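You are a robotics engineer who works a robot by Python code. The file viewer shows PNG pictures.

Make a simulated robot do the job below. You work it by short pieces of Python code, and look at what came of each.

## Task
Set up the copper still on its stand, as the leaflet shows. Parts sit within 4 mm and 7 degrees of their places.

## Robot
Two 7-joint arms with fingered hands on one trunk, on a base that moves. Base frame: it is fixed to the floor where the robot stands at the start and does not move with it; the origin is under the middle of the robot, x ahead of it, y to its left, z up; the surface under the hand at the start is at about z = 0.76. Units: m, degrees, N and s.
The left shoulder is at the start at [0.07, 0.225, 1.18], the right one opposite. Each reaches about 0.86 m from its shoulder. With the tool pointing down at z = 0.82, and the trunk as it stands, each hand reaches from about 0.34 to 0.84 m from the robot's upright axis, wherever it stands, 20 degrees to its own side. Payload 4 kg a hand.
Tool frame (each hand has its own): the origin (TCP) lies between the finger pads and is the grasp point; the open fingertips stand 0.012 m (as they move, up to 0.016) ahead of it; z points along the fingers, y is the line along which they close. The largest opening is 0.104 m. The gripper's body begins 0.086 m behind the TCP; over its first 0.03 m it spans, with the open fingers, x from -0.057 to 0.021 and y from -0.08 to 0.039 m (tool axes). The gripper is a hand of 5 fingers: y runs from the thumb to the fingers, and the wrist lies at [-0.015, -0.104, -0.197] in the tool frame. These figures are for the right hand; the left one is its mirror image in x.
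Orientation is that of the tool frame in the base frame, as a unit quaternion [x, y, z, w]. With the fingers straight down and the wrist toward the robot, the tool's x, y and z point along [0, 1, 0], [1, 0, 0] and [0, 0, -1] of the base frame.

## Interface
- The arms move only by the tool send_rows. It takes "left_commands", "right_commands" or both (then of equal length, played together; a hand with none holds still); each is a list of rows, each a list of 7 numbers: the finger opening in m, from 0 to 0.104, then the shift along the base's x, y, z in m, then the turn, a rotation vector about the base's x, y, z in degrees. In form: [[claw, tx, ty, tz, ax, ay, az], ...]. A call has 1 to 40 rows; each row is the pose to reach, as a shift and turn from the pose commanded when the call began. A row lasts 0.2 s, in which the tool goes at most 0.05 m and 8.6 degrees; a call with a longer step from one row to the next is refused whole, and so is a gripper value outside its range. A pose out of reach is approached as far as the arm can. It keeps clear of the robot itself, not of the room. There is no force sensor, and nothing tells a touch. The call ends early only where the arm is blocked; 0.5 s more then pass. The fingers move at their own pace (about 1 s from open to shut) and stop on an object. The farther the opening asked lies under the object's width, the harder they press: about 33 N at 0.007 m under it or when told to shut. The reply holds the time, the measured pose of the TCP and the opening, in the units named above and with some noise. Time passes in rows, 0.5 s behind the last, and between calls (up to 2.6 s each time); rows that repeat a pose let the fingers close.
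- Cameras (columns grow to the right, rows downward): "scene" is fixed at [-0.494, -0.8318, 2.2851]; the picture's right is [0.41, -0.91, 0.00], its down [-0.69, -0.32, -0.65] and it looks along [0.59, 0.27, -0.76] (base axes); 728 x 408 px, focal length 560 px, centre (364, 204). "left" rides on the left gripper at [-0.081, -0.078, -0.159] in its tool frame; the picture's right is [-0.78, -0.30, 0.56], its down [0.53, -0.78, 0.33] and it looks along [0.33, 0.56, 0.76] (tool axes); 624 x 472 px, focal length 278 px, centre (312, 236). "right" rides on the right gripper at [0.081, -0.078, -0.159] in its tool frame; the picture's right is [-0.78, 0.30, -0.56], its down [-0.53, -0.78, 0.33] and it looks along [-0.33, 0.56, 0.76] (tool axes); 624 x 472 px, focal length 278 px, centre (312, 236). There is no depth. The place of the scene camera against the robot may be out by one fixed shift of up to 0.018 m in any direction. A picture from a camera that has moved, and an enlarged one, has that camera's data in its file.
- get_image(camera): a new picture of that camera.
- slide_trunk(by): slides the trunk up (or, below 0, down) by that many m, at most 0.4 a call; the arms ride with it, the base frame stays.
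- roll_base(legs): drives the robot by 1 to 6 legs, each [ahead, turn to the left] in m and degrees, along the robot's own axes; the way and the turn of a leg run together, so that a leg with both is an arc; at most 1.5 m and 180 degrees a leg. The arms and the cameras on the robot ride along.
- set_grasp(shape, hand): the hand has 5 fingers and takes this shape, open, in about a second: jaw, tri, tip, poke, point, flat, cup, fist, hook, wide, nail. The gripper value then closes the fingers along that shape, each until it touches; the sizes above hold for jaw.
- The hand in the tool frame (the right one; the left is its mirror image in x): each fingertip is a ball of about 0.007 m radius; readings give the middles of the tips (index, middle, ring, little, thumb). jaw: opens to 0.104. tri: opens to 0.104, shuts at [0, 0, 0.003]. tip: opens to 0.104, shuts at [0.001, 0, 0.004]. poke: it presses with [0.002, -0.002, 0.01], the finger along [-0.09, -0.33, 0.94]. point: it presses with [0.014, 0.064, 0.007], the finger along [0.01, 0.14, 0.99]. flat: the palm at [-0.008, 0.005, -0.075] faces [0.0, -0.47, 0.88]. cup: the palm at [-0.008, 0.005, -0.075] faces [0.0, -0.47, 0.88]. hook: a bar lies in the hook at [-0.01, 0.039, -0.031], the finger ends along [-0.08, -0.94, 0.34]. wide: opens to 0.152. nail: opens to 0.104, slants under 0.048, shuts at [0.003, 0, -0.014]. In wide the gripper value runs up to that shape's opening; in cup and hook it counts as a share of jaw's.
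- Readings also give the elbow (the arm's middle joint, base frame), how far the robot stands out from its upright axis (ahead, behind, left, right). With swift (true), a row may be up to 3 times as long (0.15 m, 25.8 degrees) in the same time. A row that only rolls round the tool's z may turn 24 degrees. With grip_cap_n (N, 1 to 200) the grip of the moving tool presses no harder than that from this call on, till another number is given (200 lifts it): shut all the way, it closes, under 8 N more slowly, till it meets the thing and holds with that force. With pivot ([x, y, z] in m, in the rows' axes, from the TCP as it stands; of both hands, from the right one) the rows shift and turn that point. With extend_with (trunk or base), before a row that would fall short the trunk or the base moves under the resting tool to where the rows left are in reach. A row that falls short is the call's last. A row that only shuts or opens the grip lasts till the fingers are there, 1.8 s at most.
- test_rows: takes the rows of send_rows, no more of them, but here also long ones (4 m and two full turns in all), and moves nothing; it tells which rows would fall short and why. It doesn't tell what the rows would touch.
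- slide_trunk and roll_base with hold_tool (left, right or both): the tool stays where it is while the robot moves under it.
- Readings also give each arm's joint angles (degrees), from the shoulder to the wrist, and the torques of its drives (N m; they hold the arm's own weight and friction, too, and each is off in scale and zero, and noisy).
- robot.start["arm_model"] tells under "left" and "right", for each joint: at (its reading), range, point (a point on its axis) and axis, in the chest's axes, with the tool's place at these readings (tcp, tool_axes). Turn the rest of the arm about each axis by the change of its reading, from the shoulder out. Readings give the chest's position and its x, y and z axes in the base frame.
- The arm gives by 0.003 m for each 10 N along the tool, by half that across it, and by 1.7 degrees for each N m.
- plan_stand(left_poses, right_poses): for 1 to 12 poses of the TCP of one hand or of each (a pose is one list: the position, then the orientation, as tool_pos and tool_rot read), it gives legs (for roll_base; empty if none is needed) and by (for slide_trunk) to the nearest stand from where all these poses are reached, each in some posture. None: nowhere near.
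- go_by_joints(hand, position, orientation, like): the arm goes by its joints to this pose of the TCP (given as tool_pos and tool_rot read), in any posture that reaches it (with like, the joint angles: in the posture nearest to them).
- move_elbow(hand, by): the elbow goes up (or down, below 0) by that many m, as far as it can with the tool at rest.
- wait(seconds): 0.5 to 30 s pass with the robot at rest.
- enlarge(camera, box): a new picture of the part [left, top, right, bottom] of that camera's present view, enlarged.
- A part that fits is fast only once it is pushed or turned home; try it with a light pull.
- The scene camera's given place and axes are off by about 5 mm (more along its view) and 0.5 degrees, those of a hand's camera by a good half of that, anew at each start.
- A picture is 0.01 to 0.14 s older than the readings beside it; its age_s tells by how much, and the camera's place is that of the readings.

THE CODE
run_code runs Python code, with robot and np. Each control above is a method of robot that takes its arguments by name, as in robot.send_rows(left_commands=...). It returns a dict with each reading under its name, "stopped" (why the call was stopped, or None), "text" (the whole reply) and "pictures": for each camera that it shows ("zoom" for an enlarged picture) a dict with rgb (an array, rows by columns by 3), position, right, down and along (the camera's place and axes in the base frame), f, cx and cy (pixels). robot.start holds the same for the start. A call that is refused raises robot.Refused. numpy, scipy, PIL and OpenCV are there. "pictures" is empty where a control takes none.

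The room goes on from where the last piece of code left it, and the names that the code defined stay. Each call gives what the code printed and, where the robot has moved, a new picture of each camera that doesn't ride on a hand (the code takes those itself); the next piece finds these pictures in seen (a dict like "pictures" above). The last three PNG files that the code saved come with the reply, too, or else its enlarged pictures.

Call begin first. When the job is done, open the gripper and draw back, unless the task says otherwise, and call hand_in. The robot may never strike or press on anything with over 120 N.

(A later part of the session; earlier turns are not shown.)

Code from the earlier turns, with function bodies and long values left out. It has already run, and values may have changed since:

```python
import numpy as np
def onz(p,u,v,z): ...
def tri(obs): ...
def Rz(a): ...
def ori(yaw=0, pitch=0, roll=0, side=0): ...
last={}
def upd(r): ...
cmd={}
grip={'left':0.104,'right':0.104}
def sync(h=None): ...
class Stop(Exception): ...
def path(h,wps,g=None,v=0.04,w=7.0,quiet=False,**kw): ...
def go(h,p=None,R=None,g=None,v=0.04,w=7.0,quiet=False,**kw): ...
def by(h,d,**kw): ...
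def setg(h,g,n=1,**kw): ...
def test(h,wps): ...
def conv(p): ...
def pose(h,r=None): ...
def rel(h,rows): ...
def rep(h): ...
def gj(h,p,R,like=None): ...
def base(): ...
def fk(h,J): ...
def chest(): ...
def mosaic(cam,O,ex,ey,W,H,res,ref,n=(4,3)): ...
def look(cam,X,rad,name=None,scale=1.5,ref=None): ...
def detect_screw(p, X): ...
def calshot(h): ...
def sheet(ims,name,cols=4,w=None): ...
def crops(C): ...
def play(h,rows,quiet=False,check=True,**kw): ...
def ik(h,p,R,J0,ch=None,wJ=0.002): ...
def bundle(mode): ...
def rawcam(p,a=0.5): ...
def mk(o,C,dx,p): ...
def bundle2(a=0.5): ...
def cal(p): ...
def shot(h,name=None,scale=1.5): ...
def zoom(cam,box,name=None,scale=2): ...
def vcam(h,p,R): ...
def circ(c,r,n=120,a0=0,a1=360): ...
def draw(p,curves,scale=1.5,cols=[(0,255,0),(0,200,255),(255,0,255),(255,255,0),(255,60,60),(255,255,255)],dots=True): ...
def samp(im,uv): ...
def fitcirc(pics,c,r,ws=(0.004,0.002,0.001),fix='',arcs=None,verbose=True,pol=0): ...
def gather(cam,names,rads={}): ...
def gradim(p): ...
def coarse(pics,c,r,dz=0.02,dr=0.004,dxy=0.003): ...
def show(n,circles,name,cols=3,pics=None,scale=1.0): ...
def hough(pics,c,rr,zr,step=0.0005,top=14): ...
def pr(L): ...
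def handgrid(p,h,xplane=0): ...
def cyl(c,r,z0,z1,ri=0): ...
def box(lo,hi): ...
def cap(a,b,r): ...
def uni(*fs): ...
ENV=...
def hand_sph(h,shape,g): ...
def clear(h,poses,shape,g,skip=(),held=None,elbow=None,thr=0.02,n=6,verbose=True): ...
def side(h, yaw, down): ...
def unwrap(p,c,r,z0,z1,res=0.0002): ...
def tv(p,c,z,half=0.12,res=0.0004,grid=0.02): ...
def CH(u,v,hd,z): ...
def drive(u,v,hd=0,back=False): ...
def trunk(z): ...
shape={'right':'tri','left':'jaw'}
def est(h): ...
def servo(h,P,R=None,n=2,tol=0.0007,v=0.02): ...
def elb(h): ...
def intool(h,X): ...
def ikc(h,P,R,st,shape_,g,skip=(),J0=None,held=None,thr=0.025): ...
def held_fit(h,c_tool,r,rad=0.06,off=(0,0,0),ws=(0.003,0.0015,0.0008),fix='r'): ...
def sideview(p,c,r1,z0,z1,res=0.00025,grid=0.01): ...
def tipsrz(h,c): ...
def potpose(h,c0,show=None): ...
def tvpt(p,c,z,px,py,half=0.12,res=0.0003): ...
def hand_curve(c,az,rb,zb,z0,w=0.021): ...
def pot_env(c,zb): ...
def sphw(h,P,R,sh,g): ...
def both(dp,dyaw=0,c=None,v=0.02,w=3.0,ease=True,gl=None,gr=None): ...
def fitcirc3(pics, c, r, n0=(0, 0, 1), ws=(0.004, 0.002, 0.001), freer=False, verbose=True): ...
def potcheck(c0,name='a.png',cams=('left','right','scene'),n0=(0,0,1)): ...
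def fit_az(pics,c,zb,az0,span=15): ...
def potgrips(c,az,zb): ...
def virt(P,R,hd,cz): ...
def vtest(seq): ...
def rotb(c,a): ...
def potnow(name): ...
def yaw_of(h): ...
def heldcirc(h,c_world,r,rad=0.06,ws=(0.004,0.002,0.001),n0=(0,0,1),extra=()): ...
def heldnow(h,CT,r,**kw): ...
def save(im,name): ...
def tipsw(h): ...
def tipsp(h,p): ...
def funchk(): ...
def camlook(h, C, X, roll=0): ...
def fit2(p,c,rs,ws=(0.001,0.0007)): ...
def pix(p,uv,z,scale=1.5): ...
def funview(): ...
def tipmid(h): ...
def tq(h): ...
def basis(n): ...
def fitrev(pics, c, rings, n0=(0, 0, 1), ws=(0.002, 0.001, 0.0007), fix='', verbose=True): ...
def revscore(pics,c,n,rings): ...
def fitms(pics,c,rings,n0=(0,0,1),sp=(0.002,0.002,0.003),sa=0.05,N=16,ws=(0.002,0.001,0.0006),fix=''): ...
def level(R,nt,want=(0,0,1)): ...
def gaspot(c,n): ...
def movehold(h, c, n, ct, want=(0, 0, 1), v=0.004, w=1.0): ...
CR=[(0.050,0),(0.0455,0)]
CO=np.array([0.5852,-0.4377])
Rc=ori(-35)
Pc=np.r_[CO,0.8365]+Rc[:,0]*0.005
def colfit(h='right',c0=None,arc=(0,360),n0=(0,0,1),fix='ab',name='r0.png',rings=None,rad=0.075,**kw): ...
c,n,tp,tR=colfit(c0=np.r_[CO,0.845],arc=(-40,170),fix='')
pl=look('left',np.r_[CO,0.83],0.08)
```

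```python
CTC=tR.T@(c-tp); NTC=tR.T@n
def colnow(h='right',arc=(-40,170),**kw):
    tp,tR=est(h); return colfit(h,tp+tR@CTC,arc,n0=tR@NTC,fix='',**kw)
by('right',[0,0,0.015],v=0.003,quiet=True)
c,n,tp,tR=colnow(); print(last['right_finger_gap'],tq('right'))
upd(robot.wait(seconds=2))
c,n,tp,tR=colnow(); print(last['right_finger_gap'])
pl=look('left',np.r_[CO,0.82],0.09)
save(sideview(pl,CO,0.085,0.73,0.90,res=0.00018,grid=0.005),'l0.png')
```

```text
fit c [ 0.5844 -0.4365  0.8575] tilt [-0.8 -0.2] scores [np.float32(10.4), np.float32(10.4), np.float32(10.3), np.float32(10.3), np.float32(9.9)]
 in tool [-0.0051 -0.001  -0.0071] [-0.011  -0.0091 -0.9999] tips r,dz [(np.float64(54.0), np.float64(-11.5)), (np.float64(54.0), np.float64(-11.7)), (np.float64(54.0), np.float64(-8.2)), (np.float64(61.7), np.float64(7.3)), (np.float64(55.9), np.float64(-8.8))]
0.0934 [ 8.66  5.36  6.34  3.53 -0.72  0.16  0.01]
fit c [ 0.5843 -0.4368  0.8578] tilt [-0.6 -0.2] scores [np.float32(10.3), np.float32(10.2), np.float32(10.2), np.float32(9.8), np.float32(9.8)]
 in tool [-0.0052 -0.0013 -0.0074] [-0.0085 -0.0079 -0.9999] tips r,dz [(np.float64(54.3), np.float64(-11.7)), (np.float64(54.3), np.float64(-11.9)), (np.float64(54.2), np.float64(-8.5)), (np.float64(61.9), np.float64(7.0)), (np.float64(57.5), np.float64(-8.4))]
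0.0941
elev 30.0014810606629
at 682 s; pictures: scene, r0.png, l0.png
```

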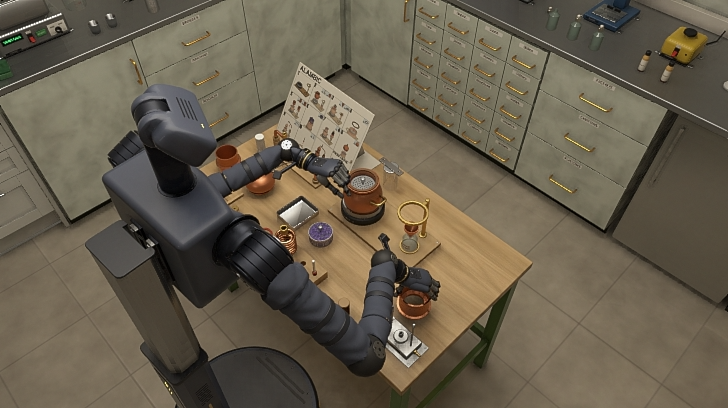

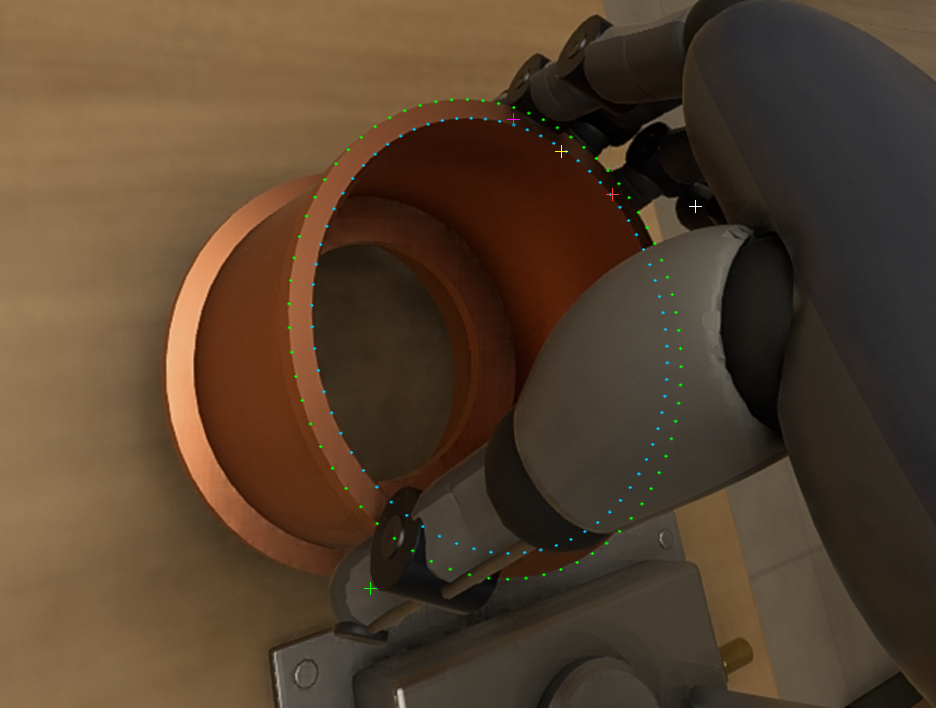

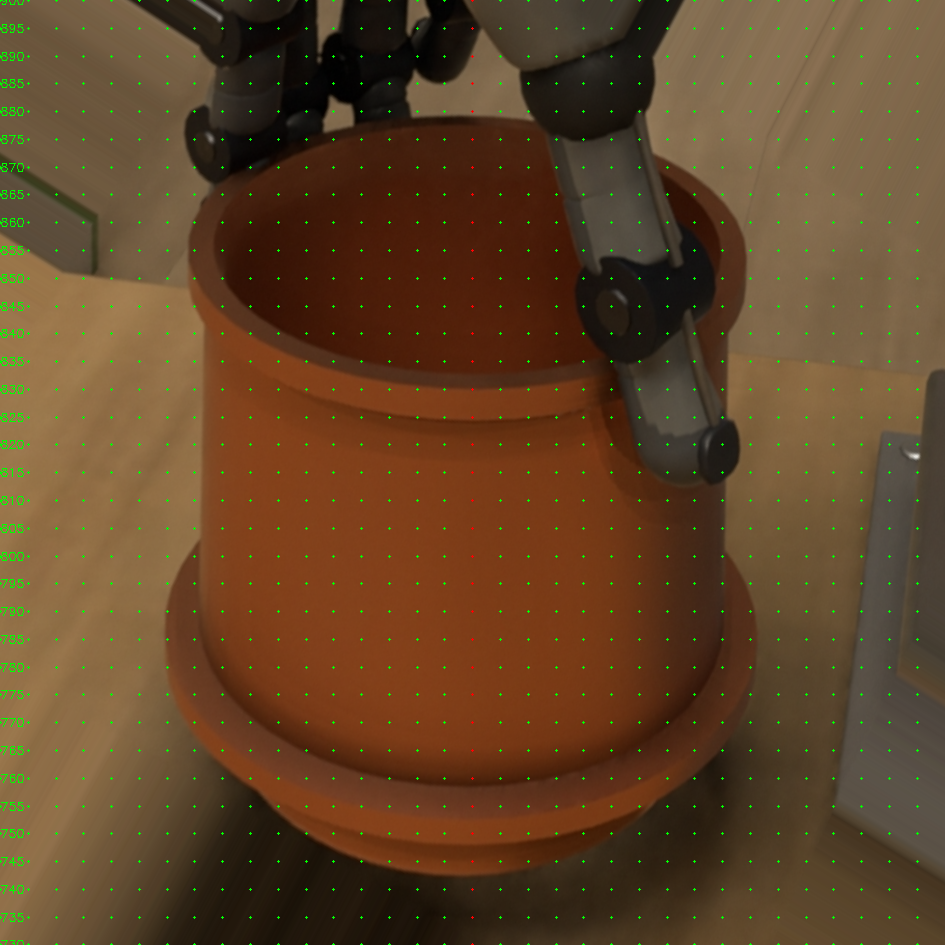

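```python
for i in range(3):
    upd(robot.wait(seconds=3.5))
    c,n,tp,tR=colnow(); print(last['right_finger_gap'],last['right_fingertips'][4])
pz=look('right',tp+tR@np.array([0,-0.052,-0.008]),0.025,'r1.png')
```

```text
fit c [ 0.5841 -0.4364  0.8588] tilt [-0.3 -0.6] scores [np.float32(10.3), np.float32(10.3), np.float32(10.3), np.float32(10.3), np.float32(10.1)]
 in tool [-0.005  -0.0018 -0.0083] [-0.0106  0.0002 -0.9999] tips r,dz [(np.float64(54.3), np.float64(-12.3)), (np.float64(55.2), np.float64(-13.5)), (np.float64(54.8), np.float64(-9.0)), (np.float64(62.3), np.float64(6.5)), (np.float64(57.0), np.float64(-9.8))]
0.095 [0.0005, -0.0585, 0.0014]
fit c [ 0.5842 -0.4366  0.8585] tilt [-0.3 -0.4] scores [np.float32(10.4), np.float32(10.2), np.float32(10.2), np.float32(10.1), np.float32(9.9)]
 in tool [-0.0051 -0.0016 -0.008 ] [-0.008  -0.0016 -1.    ] tips r,dz [(np.float64(54.1), np.float64(-12.1)), (np.float64(55.0), np.float64(-13.3)), (np.float64(54.6), np.float64(-8.8)), (np.float64(62.1), np.float64(6.6)), (np.float64(57.2), np.float64(-9.4))]
0.095 [0.0005, -0.0585, 0.0014]
fit c [ 0.5845 -0.4371  0.8571] tilt [-1.8 -1.4] scores [np.float32(10.3), np.float32(10.3), np.float32(10.3), np.float32(10.2), np.float32(9.2)]
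 in tool [-0.0054 -0.0011 -0.0066] [-0.0374 -0.0117 -0.9992] tips r,dz [(np.float64(53.9), np.float64(-12.3)), (np.float64(54.0), np.float64(-12.1)), (np.float64(54.2), np.float64(-7.3)), (np.float64(61.4), np.float64(8.5)), (np.float64(56.6), np.float64(-8.1))]
0.0953 [-0.0011, -0.0574, 0.002]
at 693 s; pictures: scene, r0.png, r1.png
```

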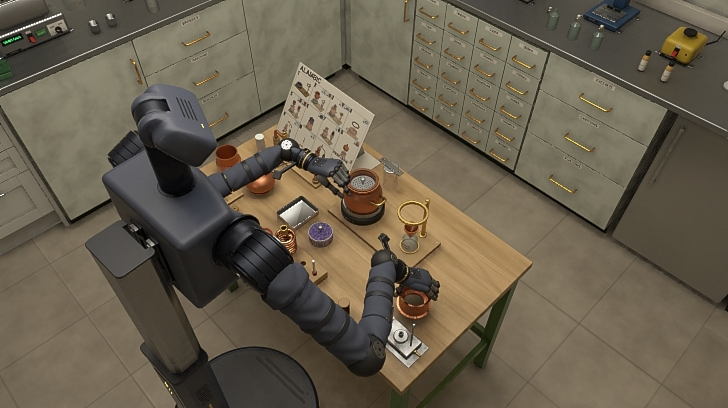

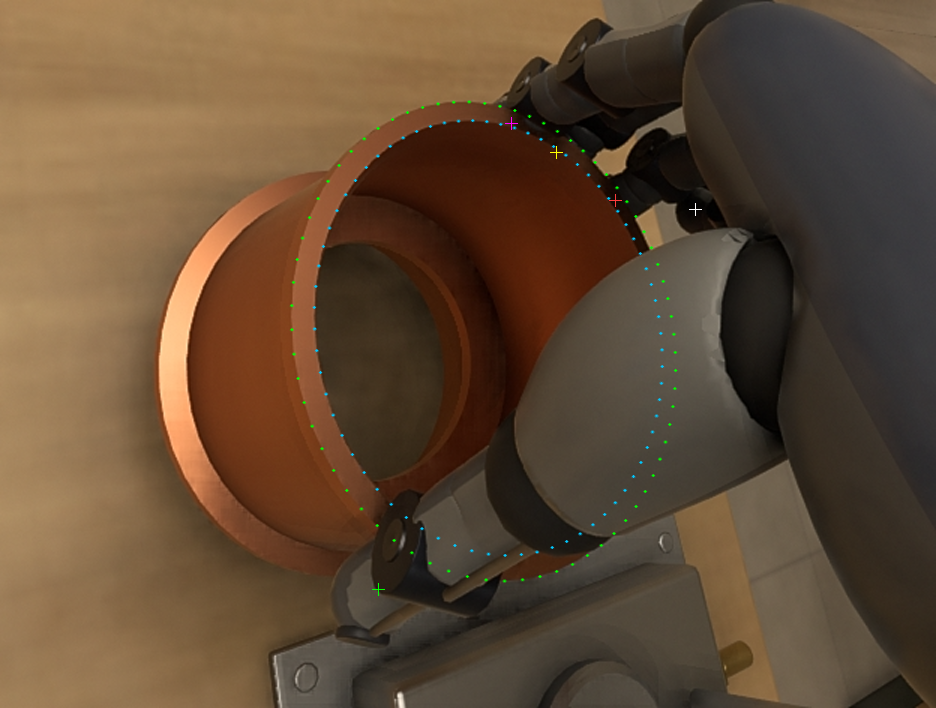

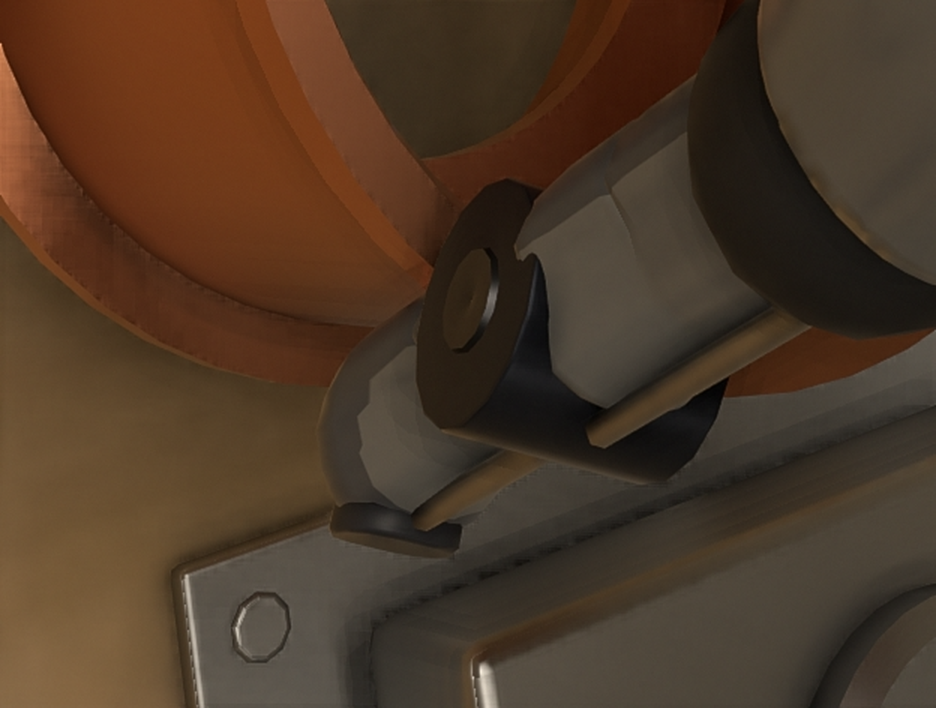

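```python
import io,contextlib
def quiet(f,*a,**k):
    with contextlib.redirect_stdout(io.StringIO()): return f(*a,**k)
def colq():
    global CTC,NTC
    c,n,tp,tR=quiet(colnow); CTC,NTC=tR.T@(c-tp),tR.T@n
    ft=np.array(last['right_fingertips'])
    print('t %.1f'%last['clock'],'c_t',np.round(CTC*1000,1),'tilt_t',np.round(np.degrees(NTC[:2]),1),'gap',last['right_finger_gap'],'y',ft[:,1],'thumb x',ft[4,0]); return c,n
for i in range(6):
    upd(robot.wait(seconds=1.5)); colq()
```

```text
t 694.3 c_t [-5.3 -1.1 -6.6] tilt_t [-1.7 -0.6] gap 0.095 y [ 0.0519  0.0525  0.0481  0.0486 -0.0574] thumb x -0.0011
t 695.8 c_t [-4.9 -1.  -6.4] tilt_t [-1.7 -0.7] gap 0.0953 y [ 0.0519  0.0515  0.0481  0.0486 -0.0583] thumb x 0.0008
t 697.3 c_t [-5.1 -1.3 -6.8] tilt_t [-1.3 -0.6] gap 0.0946 y [ 0.0523  0.0515  0.0476  0.0486 -0.0583] thumb x 0.0008
t 698.8 c_t [-5.4 -2.  -6.8] tilt_t [-1.3 -0.9] gap 0.0936 y [ 0.0523  0.0515  0.0476  0.0486 -0.0578] thumb x -0.0013
t 700.3 c_t [-4.  -5.3 -5.5] tilt_t [-5.7 -2.4] gap 0.0743 y [ 0.0462  0.0447  0.0465  0.0473 -0.0458] thumb x 0.0002
t 701.8 c_t [ -2.6  -6.2 -10.1] tilt_t [-5.  -5.4] gap 0.0757 y [ 0.0448  0.0447  0.0465  0.0473 -0.0458] thumb x 0.0002
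at 702 s; pictures: scene, r0.png
```

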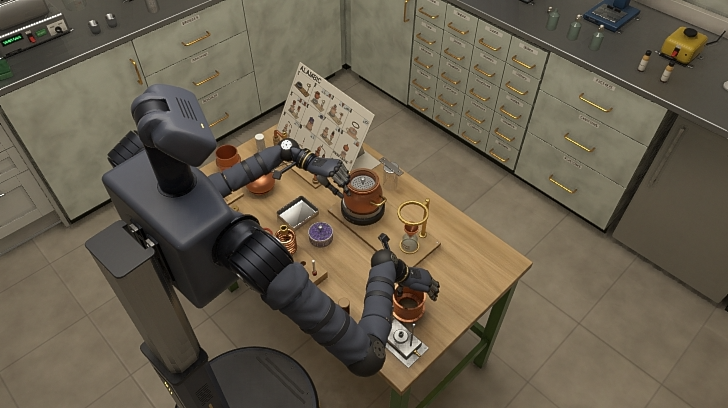

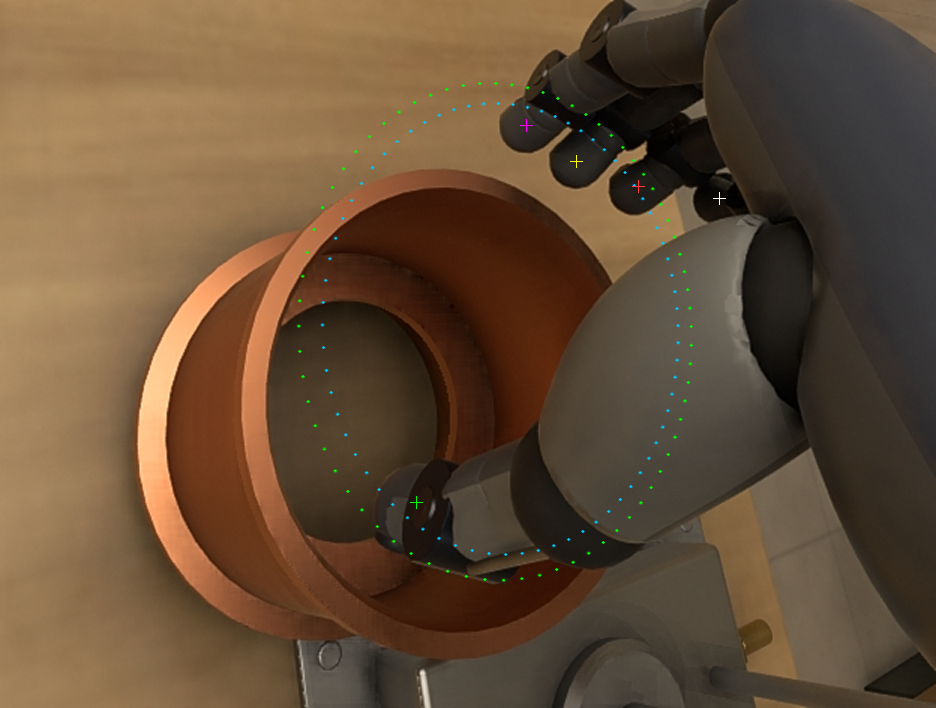

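```python
print('unloaded tq',tq('right'))
by('right',[0,0,0.07],v=0.015,quiet=True)
pa=look('right',np.r_[CO+[-0.012,0.005],0.82],0.09)
pl=look('left',np.r_[CO+[-0.012,0.005],0.81],0.09)
c,n,cv_=fitms([pa],np.r_[CO+[-0.012,0.005],0.8445],[(r,dz,[(-60,200)]) for r,dz in CR],N=40,sp=(0.006,0.006,0.001),sa=0.01,ws=(0.005,0.002,0.001))
sheet([draw(pa,cv_,1.2),draw(pl,cv_,1.2)],'r0.png',2)
CO=c[:2].copy()
go('right',[0.62,-0.40,0.98],ori(0),v=0.03,quiet=True)
ims=[]
for sh in ('tri','jaw'):
    upd(robot.set_grasp(shape=sh,hand='right')); grip['right']=0.104; shape['right']=sh
    setg('right',0.003,n=8,grip_cap_n=200,quiet=True); print(sh,last['right_finger_gap'],last['right_fingertips'])
    tp,tR=est('right'); pl=look('left',tp+[0,0,0.03],0.06)
    ims.append(sideview(pl,tp,0.06,tp[2]-0.02,tp[2]+0.09,res=0.00018,grid=0.01))
sheet(ims,'l0.png',2)
```

```text
unloaded tq [ 7.5   5.56  5.5   3.22 -0.62  0.08  0.01]
fit c [ 0.569  -0.4258  0.8446] tilt [ 0.2 -0. ] scores [np.float32(12.0), np.float32(12.0), np.float32(12.0), np.float32(12.0), np.float32(8.9)]
tri 0.0022 [[0.0089, 0.0089, 0.0041], [-0.0086, 0.0086, 0.0041], [-0.0251, -0.0069, -0.0546], [-0.0376, -0.008, -0.0626], [0.0003, -0.009, 0.0022]]
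elev 9.002948241953188
jaw 0.0035 [[0.0061, 0.0093, 0.0041], [-0.0105, 0.0084, 0.0036], [-0.0271, 0.0088, -0.0001], [-0.0421, 0.012, -0.0122], [0.0004, -0.0107, 0.0033]]
elev 9.00197360406643
at 717 s; pictures: scene, r0.png, l0.png
```

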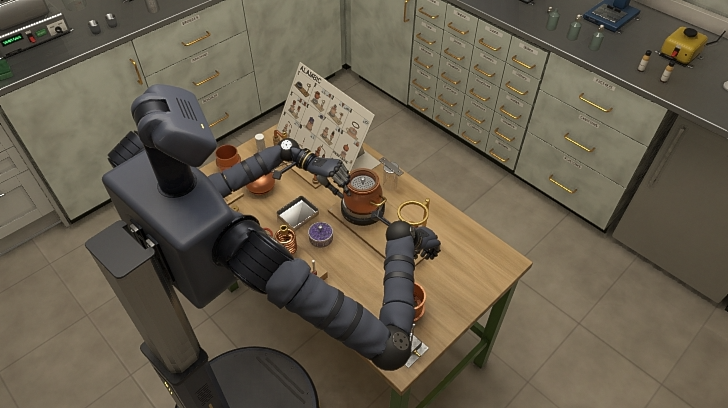

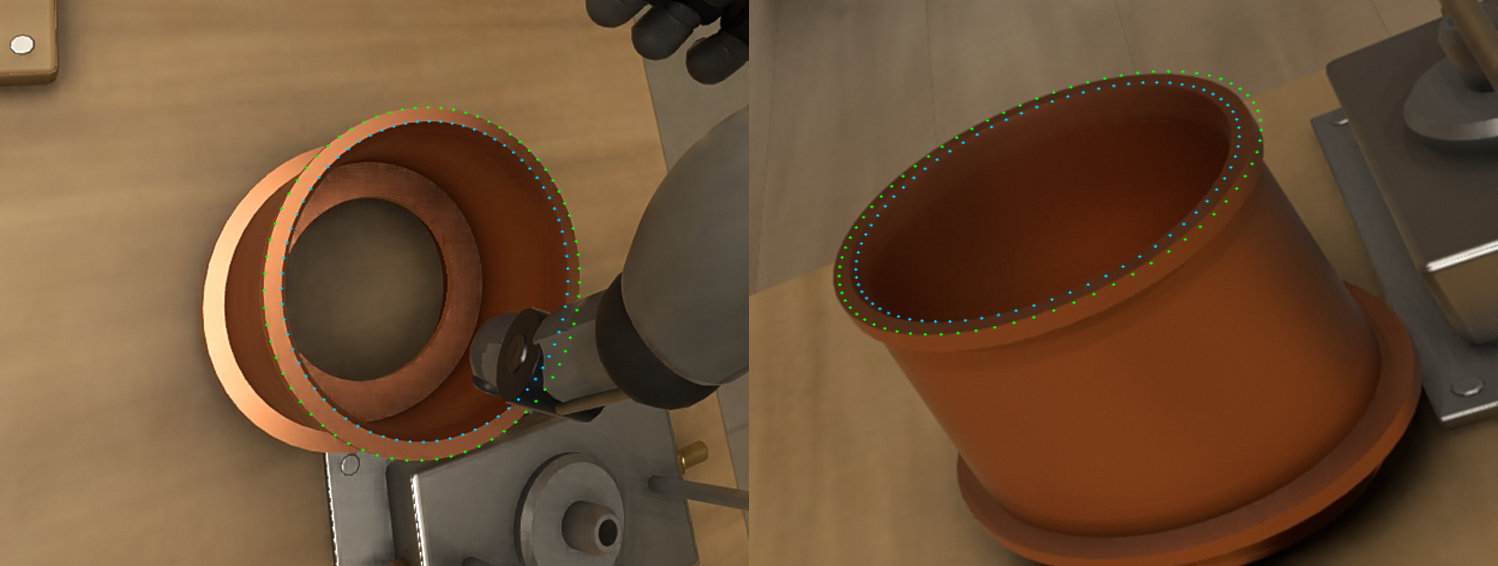

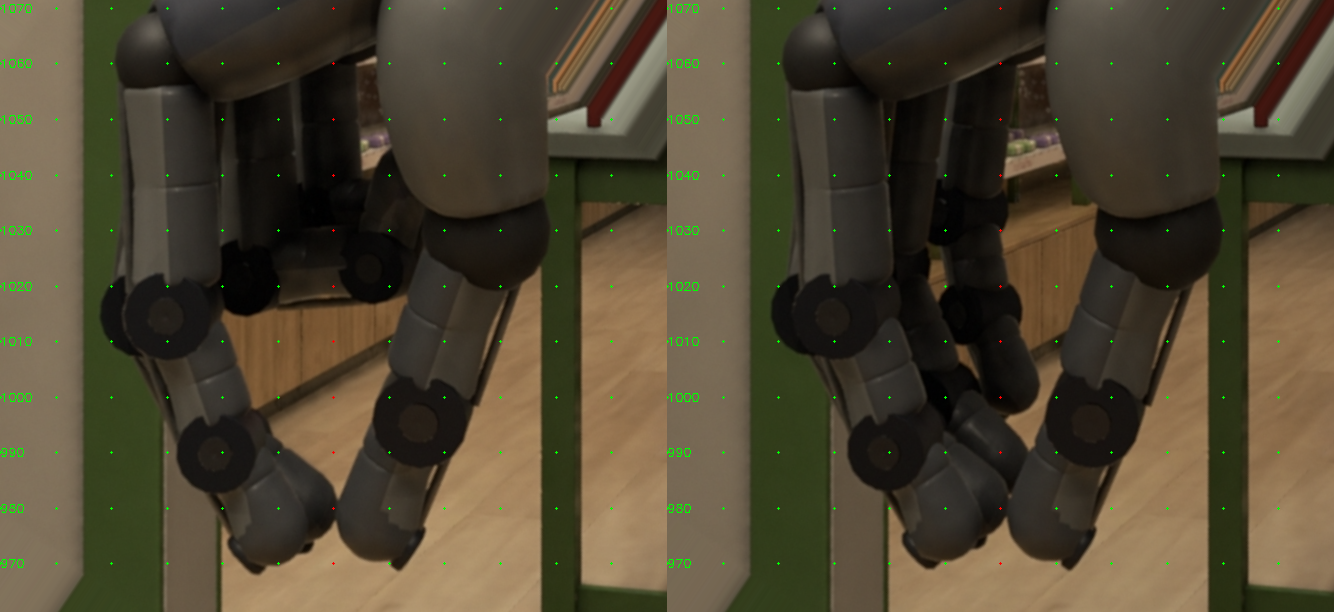

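```python
upd(robot.set_grasp(shape='tri',hand='right')); grip['right']=0.104; shape['right']='tri'
setg('right',0.024,n=3,quiet=True); print(last['right_fingertips'])
ENV['col']=cyl(CO,0.05,0.76,0.845,0.0455)
yw=-30; d=Rz(yw)@np.array([1,0,0.]); Rc=ori(yw,8)
Pc=np.r_[CO,0.8446-0.0125]-d*0.0458-Rc@np.array([0,0,0.003])
clear('right',[(Pc+[0,0,0.06],Rc),(Pc,Rc)],'tri',0.024,thr=0.03)
go('right',Pc+[0,0,0.08],Rc,v=0.03,w=5,quiet=True)
go('right',Pc+[0,0,0.026],Rc,v=0.015,quiet=True); servo('right',Pc+[0,0,0.026],Rc)
c,n,tp,tR=colfit(c0=np.r_[CO,0.8446],arc=(-50,130))
```

```text
[[0.0079, 0.0188, 0.0045], [-0.0084, 0.0192, 0.0041], [-0.0254, -0.0073, -0.0556], [-0.0361, -0.0075, -0.0616], [0.0, -0.0203, 0.0032]]
clear: filt -9mm @1.00 [-40  -2 -59], col 8mm @0.83 [  0 -19   3]
servo err mm [-0.6 -0.5  0.8] rot [-0.3  0.2 -0. ]
fit c [ 0.569  -0.4264  0.845 ] tilt [0. 0.] scores [np.float32(11.4), np.float32(11.4), np.float32(6.9), np.float32(6.0), np.float32(5.1)]
 in tool [0.0003 0.0439 0.0233] [-0.0061  0.1388 -0.9903] tips r,dz [(np.float64(28.5), np.float64(15.1)), (np.float64(28.4), np.float64(15.6)), (np.float64(65.8), np.float64(70.7)), (np.float64(72.2), np.float64(77.1)), (np.float64(66.4), np.float64(11.0))]
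at 725 s; pictures: scene, r0.png
```

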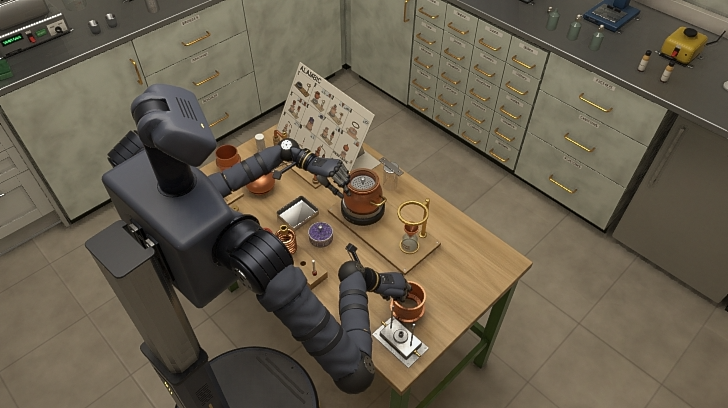

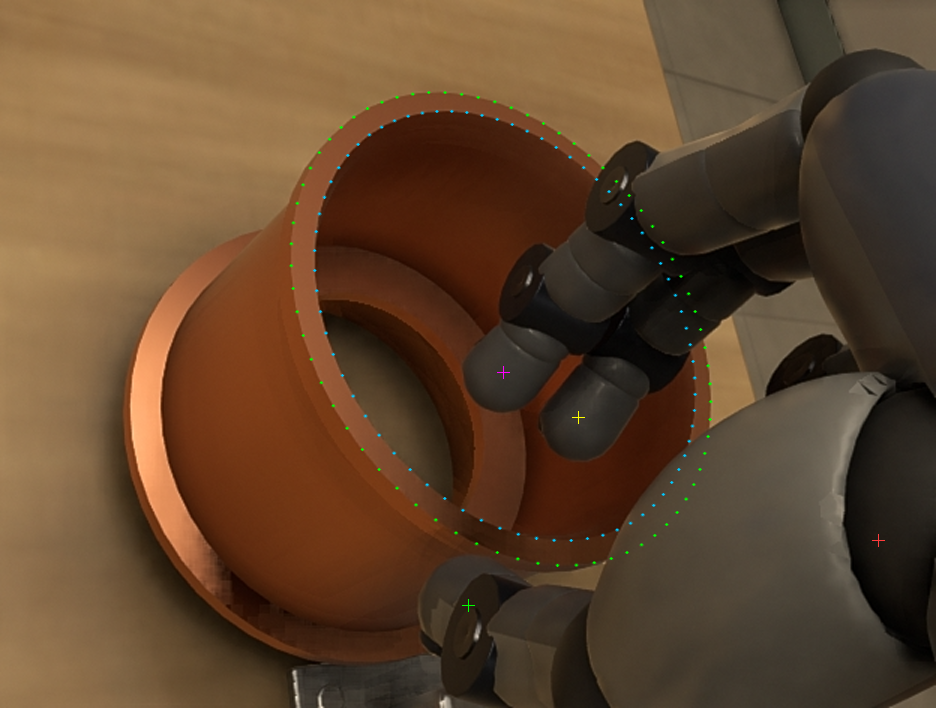

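```python
s=look('scene',[0.50,-0.45,0.86],0.09,'s0.png')
pl=look('left',[0.49,-0.44,0.87],0.08,'l0.png')
for yw in (-45,-60,-75):
    d=Rz(yw)@np.array([1,0,0.]); Rc=ori(yw,8)
    Pc=np.r_[CO,0.8446-0.0125]-d*0.0458-Rc@np.array([0,0,0.003])
    ikc('right',Pc,Rc,(0.073,-0.132,3.5,1.35),'tri',0.024,skip=('col',),J0=last['right_joint angles'],thr=0.04)
```

```text
J [  7.  34. -43. 102. -16. -85.  96.] e 0.0 0.0 elb [ 0.214  -0.5236  1.0734] clear: filt -4mm @0.00 [-40   0 -53]
  J [ 11.  26. -41.  95. -17. -96. 102.] e 0.0 0.0 elb [ 0.2344 -0.4813  1.056 ] clear: filt 8mm @0.00 [-40  12 -46]
  J [  15.   19.  -38.   86.  -18. -104.  109.] e 0.0 0.0 elb [ 0.2601 -0.4418  1.0493] clear: filt 15mm @0.00 [-42  28 -56]
at 725 s; pictures: s0.png, l0.png
```

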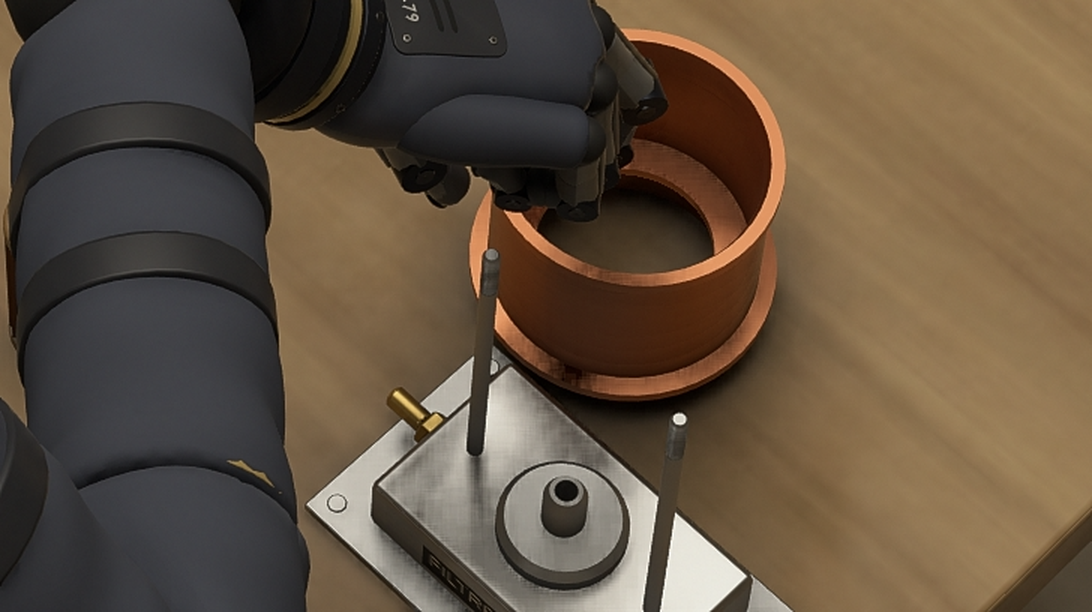

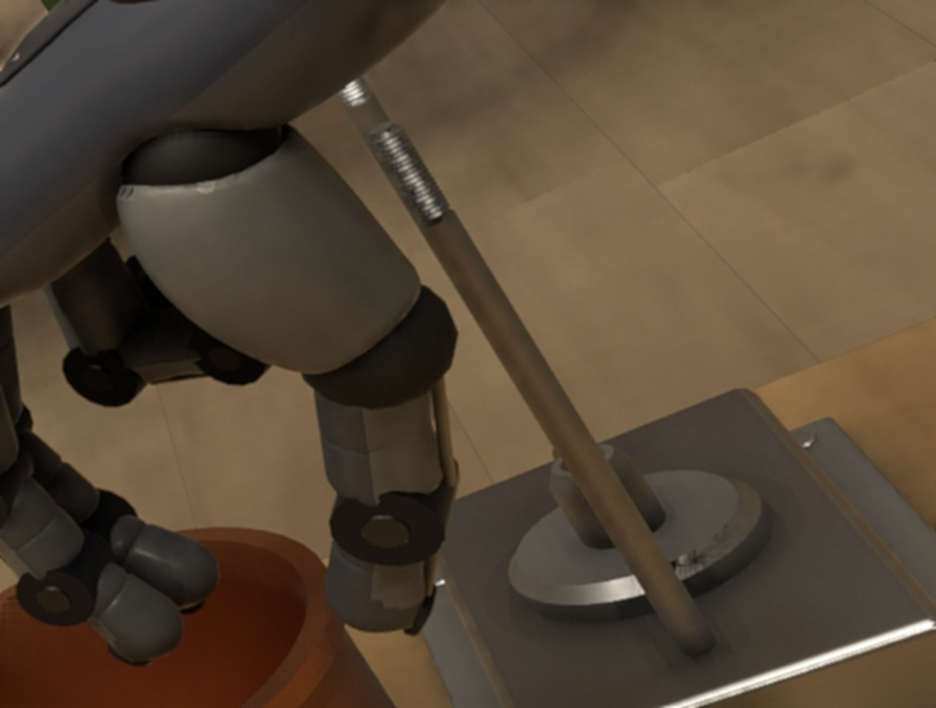

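```python
X,e=tri([(s,491/1.5,254/1.5),(pl,384/1.5,128/1.5)]); print(X,e)
X2,e=tri([(s,475/1.5,452/1.5),(pl,697/1.5,640/1.5)]); print(X2,e)
X3=onz(s,679/1.5,419/1.5,X[2]); print(X3)
ENV['filt']=uni(cyl(X[:2],0.004,0.76,X[2]+0.002),cyl(X3[:2],0.004,0.76,X[2]+0.002),box([0.435,-0.565,0.76],[0.53,-0.425,0.80]))
for yw in (-15,-30,-45,-60):
    d=Rz(yw)@np.array([1,0,0.]); Rc=ori(yw,8)
    Pc=np.r_[CO,0.8446-0.0125]-d*0.0458-Rc@np.array([0,0,0.003])
    ikc('right',Pc,Rc,(0.073,-0.132,3.5,1.35),'tri',0.024,skip=('col',),J0=last['right_joint angles'],thr=0.04)
```

```text
[ 0.4751 -0.4446  0.9157] [0.0004, 0.0004]
[ 0.4747 -0.4462  0.7913] [0.001, 0.001]
[ 0.4743 -0.5247  0.9157]
  J [  3.  52. -47. 107. -11. -58.  86.] e 0.0 0.0 elb [ 0.1948 -0.6005  1.1354] clear: filt 7mm @0.00 [-35   0 -98]
  J [  4.  43. -45. 106. -14. -73.  91.] e 0.0 0.0 elb [ 0.2004 -0.5649  1.101 ] clear: filt 10mm @0.00 [-35   0 -98]
  J [  7.  34. -43. 102. -16. -85.  96.] e 0.0 0.0 elb [ 0.214  -0.5236  1.0734] clear: filt 23mm @0.00 [-46  24 -78]
  J [ 11.  26. -41.  95. -17. -96. 102.] e 0.0 0.0 elb [ 0.2344 -0.4813  1.056 ] clear: filt 29mm @0.00 [-46  24 -78]
at 725 s; pictures: none, as the robot has not moved
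```

```python
CO=np.array([0.569,-0.426]); yw=-45; d=Rz(yw)@np.array([1,0,0.]); Rc=ori(yw,8)
Pc=np.r_[CO,0.8446-0.0125]-d*0.0462-Rc@np.array([0,0,0.003])
go('right',Pc+[0,0,0.032],Rc,v=0.008,w=3,quiet=True); servo('right',Pc+[0,0,0.03],Rc)
c,n,tp,tR=colfit(c0=np.r_[CO,0.8446],arc=(-65,115))
want=c+[0,0,-0.0125]-d*0.0462-Rc@np.array([0,0,0.003])
by('right',want-tp,v=0.006,quiet=True); upd(robot.wait(seconds=0.5))
c,n,tp,tR=colfit(c0=np.r_[CO,0.8446],arc=(-65,115))
```

```text
servo err mm [ 0.1 -0.1 -0. ] rot [ 0.1  0.1 -0.1]
fit c [ 0.57   -0.4263  0.8442] tilt [0. 0.] scores [np.float32(11.5), np.float32(11.5), np.float32(11.5), np.float32(8.1), np.float32(5.8)]
 in tool [0.0006 0.0441 0.0272] [-0.      0.1374 -0.9905] tips r,dz [(np.float64(29.1), np.float64(19.0)), (np.float64(29.2), np.float64(19.5)), (np.float64(66.7), np.float64(74.5)), (np.float64(73.2), np.float64(80.9)), (np.float64(67.1), np.float64(14.9))]
fit c [ 0.5697 -0.4271  0.8442] tilt [0. 0.] scores [np.float32(11.8), np.float32(11.8), np.float32(11.8), np.float32(8.6), np.float32(6.8)]
 in tool [ 0.0004  0.0489 -0.0041] [ 0.0004  0.1368 -0.9906] tips r,dz [(np.float64(29.6), np.float64(-12.6)), (np.float64(29.6), np.float64(-12.2)), (np.float64(67.0), np.float64(42.9)), (np.float64(73.5), np.float64(49.3)), (np.float64(67.6), np.float64(-16.7))]
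at 730 s; pictures: scene, r0.png
```

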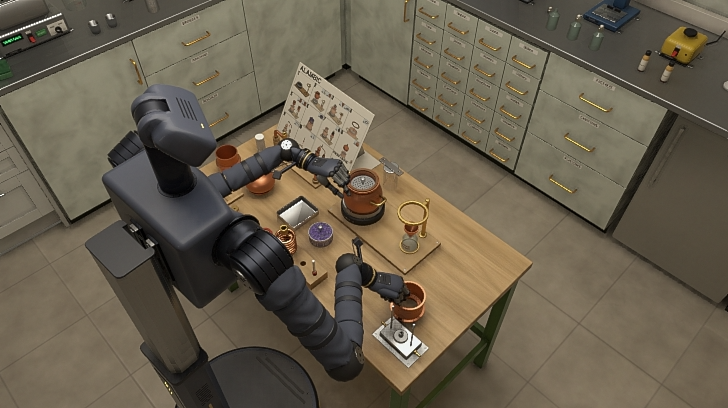

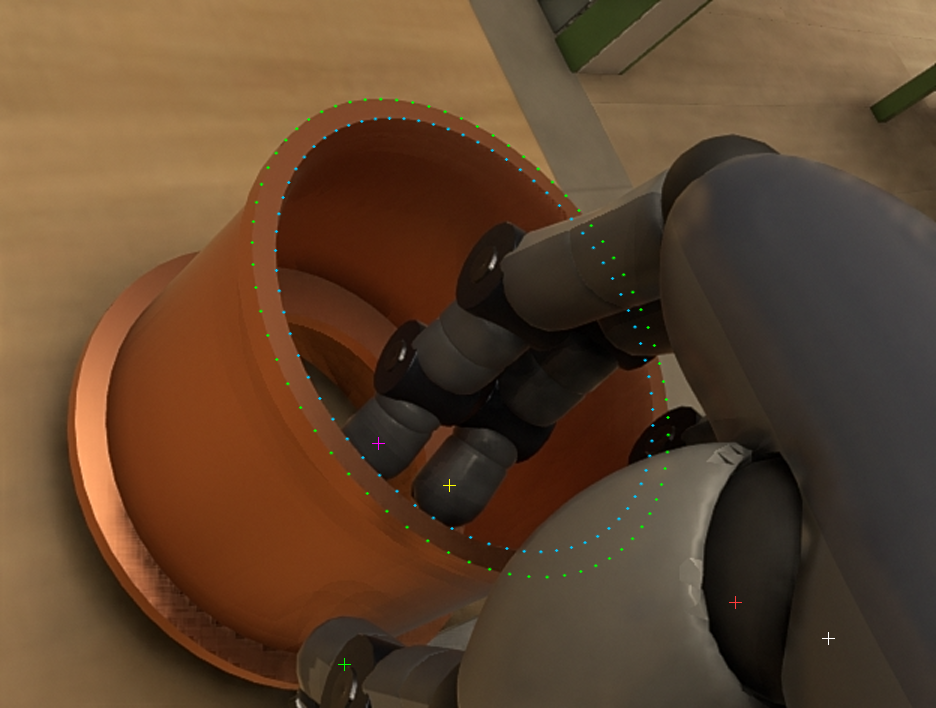

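```python
by('right',d*0.002,v=0.002,quiet=True)
for g in (0.014,0.008,0.004,0.0):
    setg('right',g,n=3,grip_cap_n=200,quiet=True); print(g,last['right_finger_gap'])
upd(robot.wait(seconds=0.5))
ARC=(-65,115)
c,n,tp,tR=colfit(c0=np.r_[CO,0.8446],arc=ARC,fix=''); CTC,NTC=tR.T@(c-tp),tR.T@n; print(last['right_fingertips'],tq('right'))
def colq(h='right'):
    global CTC,NTC
    c,n,tp,tR=quiet(colnow,h,ARC); CTC,NTC=tR.T@(c-tp),tR.T@n
    ft=np.array(last[h+'_fingertips'])
    print('t %.1f'%last['clock'],'c',c,'tilt',np.round(np.degrees(n[:2]),1),'c_t',np.round(CTC*1000,1),'tilt_t',np.round(np.degrees(NTC[:2]),1),'gap',last[h+'_finger_gap'],'y',ft[[0,1,4],1]); return c,n
for i in range(3):
    by('right',[0,0,0.004],v=0.002,quiet=True); c,n=colq()
```

```text
0.014 0.014
0.008 0.0088
0.004 0.0067
0.0 0.0059
fit c [ 0.5698 -0.4284  0.8454] tilt [ 0.2 -0.4] scores [np.float32(11.7), np.float32(9.7), np.float32(9.6), np.float32(9.6), np.float32(6.3)]
 in tool [-0.0003  0.0484 -0.0046] [-0.0034  0.1454 -0.9894] tips r,dz [(np.float64(38.4), np.float64(-13.4)), (np.float64(38.6), np.float64(-13.7)), (np.float64(66.0), np.float64(52.5)), (np.float64(72.1), np.float64(57.2)), (np.float64(53.8), np.float64(-13.2))]
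[[0.0064, 0.0091, 0.0032], [-0.0082, 0.0091, 0.0035], [-0.025, -0.0045, -0.0653], [-0.0377, -0.0043, -0.07], [0.0001, -0.0067, 0.0007]] [ 6.07  4.3   4.13  3.83 -0.75 -0.15  0.04]
t 737.8 c [ 0.5709 -0.4313  0.8466] tilt [2.5 2.6] c_t [-1.3 49.6  0.2] tilt_t [3.6 8. ] gap 0.0053 y [ 0.0097  0.0091 -0.0048]
t 738.7 c [ 0.5757 -0.4387  0.8368] tilt [0.9 0.7] c_t [-3.6 56.7 12.5] tilt_t [1.1 8.3] gap 0.0053 y [ 0.0097  0.0091 -0.0048]
t 739.6 c [ 0.574  -0.4373  0.8434] tilt [5.  0.9] c_t [-4.2 55.5 10.8] tilt_t [ 4.2 11. ] gap 0.0053 y [ 0.0097  0.0091 -0.0048]
at 740 s; pictures: scene, r0.png
```

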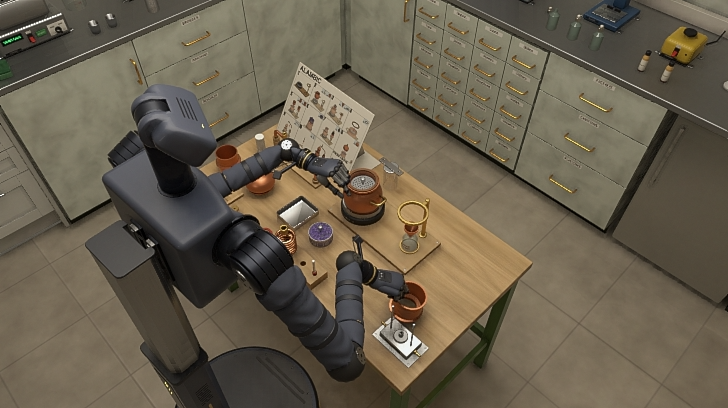

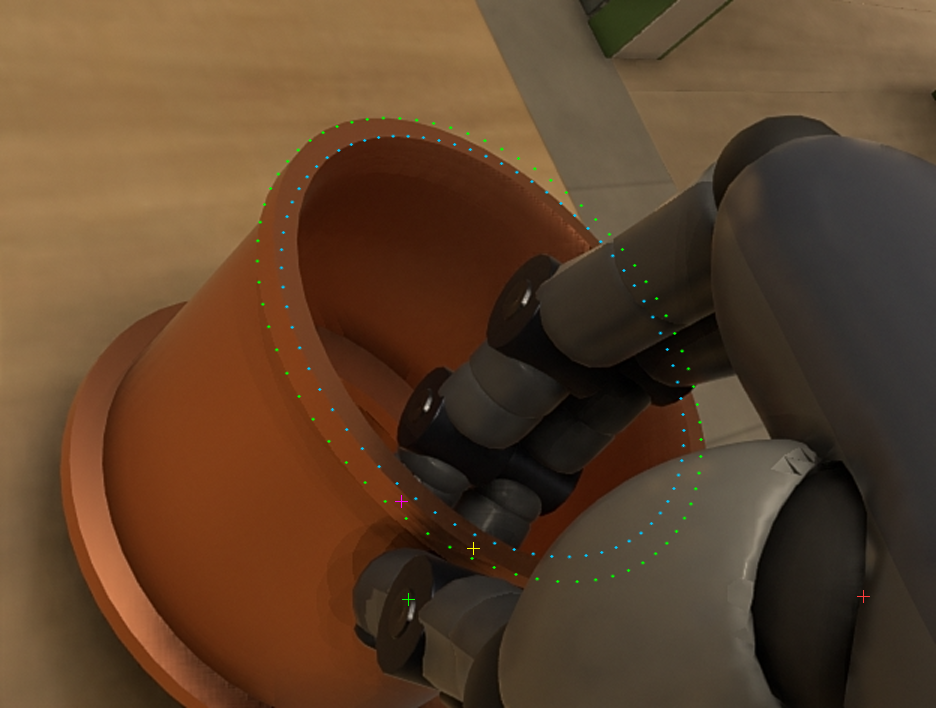

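```python
def colwide(h,c0,n0,arc,N=30,sp=(0.003,0.003,0.003),sa=0.08,rings=None,rad=0.075,name='r0.png'):
    p=look(h,c0,rad); T,tp,tR=tipsp(h,p)
    c,n,cv_=fitms([p],c0,[(r,dz,[arc]) for r,dz in (rings or CR)],n0=n0,N=N,sp=sp,sa=sa,ws=(0.004,0.002,0.001,0.0006))
    ct,nt=tR.T@(c-tp),tR.T@n
    print(' c_t',np.round(ct*1000,1),'tilt_t',np.round(np.degrees(np.arcsin(nt[:2])),1),'tips r,dz',[(float(round(np.linalg.norm((t-c)-n*((t-c)@n))*1000,1)),float(round((t-c)@n*1000,1))) for t in T[[0,1,4]]])
    save(draw(p,cv_+[t for t in T[[0,1,4]]]),name); return c,n,ct,nt
c,n,CTC,NTC=colwide('right',np.r_[CO+d[:2]*0.006,0.850],np.r_[d[:2]*0.12,1],ARC)
pl=look('left',np.r_[CO,0.82],0.09)
save(sideview(pl,CO,0.085,0.73,0.90,res=0.00018,grid=0.005),'l0.png')
```

```text
fit c [ 0.5698 -0.4314  0.8508] tilt [ 6.  -5.3] scores [np.float32(11.3), np.float32(9.9), np.float32(9.2), np.float32(9.2), np.float32(8.8)]
 c_t [-2.9 49.5  2.4] tilt_t [ 0.5 16.2] tips r,dz [(39.2, -11.4), (39.3, -11.1), (52.5, -14.1)]
elev 30.79661963873225
at 740 s; pictures: r0.png, l0.png
```

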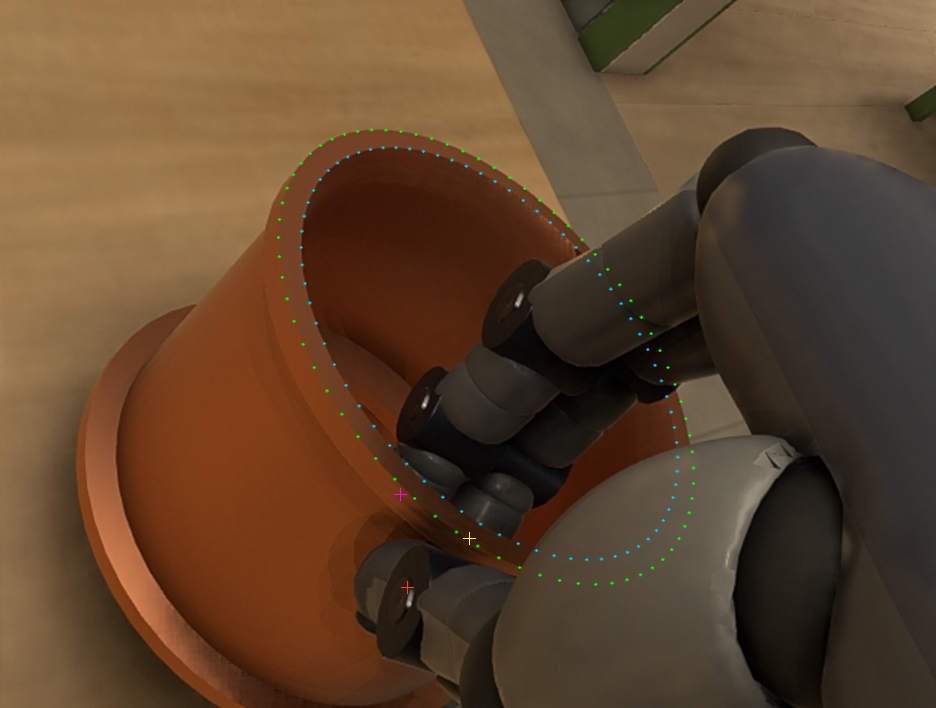

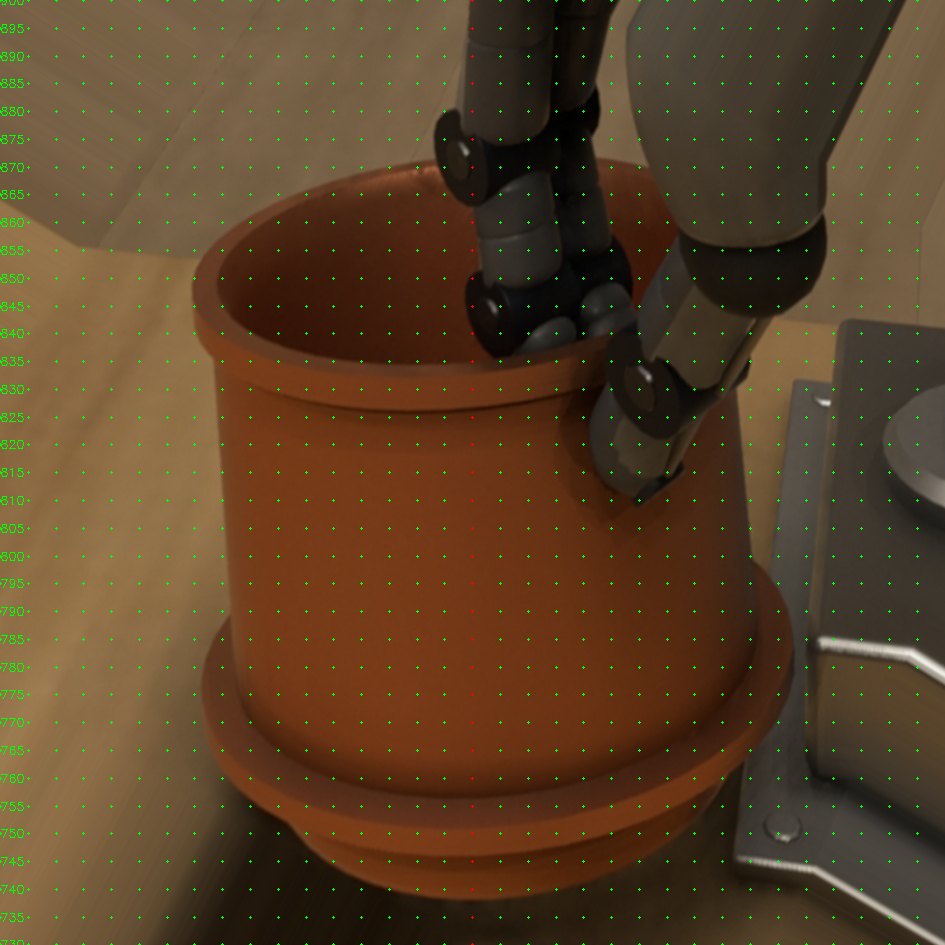

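```python
def colq(h='right',N=14,sa=0.04):
    global CTC,NTC
    tp,tR=est(h); c,n,CTC,NTC=colwide(h,tp+tR@CTC,tR@NTC,ARC,N=N,sp=(0.002,0.002,0.002),sa=sa); 
    low=c[2]-0.0845*n[2]-0.043*np.hypot(n[0],n[1]); print('  t %.1f lowest z %.4f gap'%(last['clock'],low),last[h+'_finger_gap']); return c,n
go('right',cmd['right'][0],ori(yw,12),w=1.0,quiet=True); c,n=colq()
go('right',cmd['right'][0],ori(yw,17),w=1.0,quiet=True); c,n=colq()
upd(robot.wait(seconds=2)); c,n=colq()
```

```text
fit c [ 0.571  -0.4287  0.8553] tilt [ 4.4 -3.6] scores [np.float32(11.4), np.float32(11.4), np.float32(11.3), np.float32(11.3), np.float32(11.3)]
 c_t [-1.  48.5  1.9] tilt_t [ 0.6 17.5] tips r,dz [(37.1, -12.6), (37.1, -12.8), (51.0, -15.5)]
  t 740.7 lowest z 0.7670 gap 0.005
fit c [ 0.5716 -0.4279  0.8579] tilt [ 1.3 -0.3] scores [np.float32(11.6), np.float32(11.6), np.float32(11.6), np.float32(11.6), np.float32(11.6)]
 c_t [-0.3 49.3  3.9] tilt_t [ 0.8 18.1] tips r,dz [(37.9, -12.5), (37.7, -11.3), (52.2, -14.5)]
  t 742.0 lowest z 0.7725 gap 0.0046
fit c [ 0.5711 -0.4291  0.8573] tilt [ 1.4 -0.3] scores [np.float32(11.5), np.float32(11.5), np.float32(11.5), np.float32(11.5), np.float32(11.5)]
 c_t [-1.3 49.5  4.5] tilt_t [ 0.9 18.2] tips r,dz [(38.4, -12.0), (38.3, -11.6), (52.5, -14.0)]
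  t 744.0 lowest z 0.7718 gap 0.0047
at 744 s; pictures: scene, r0.png
```

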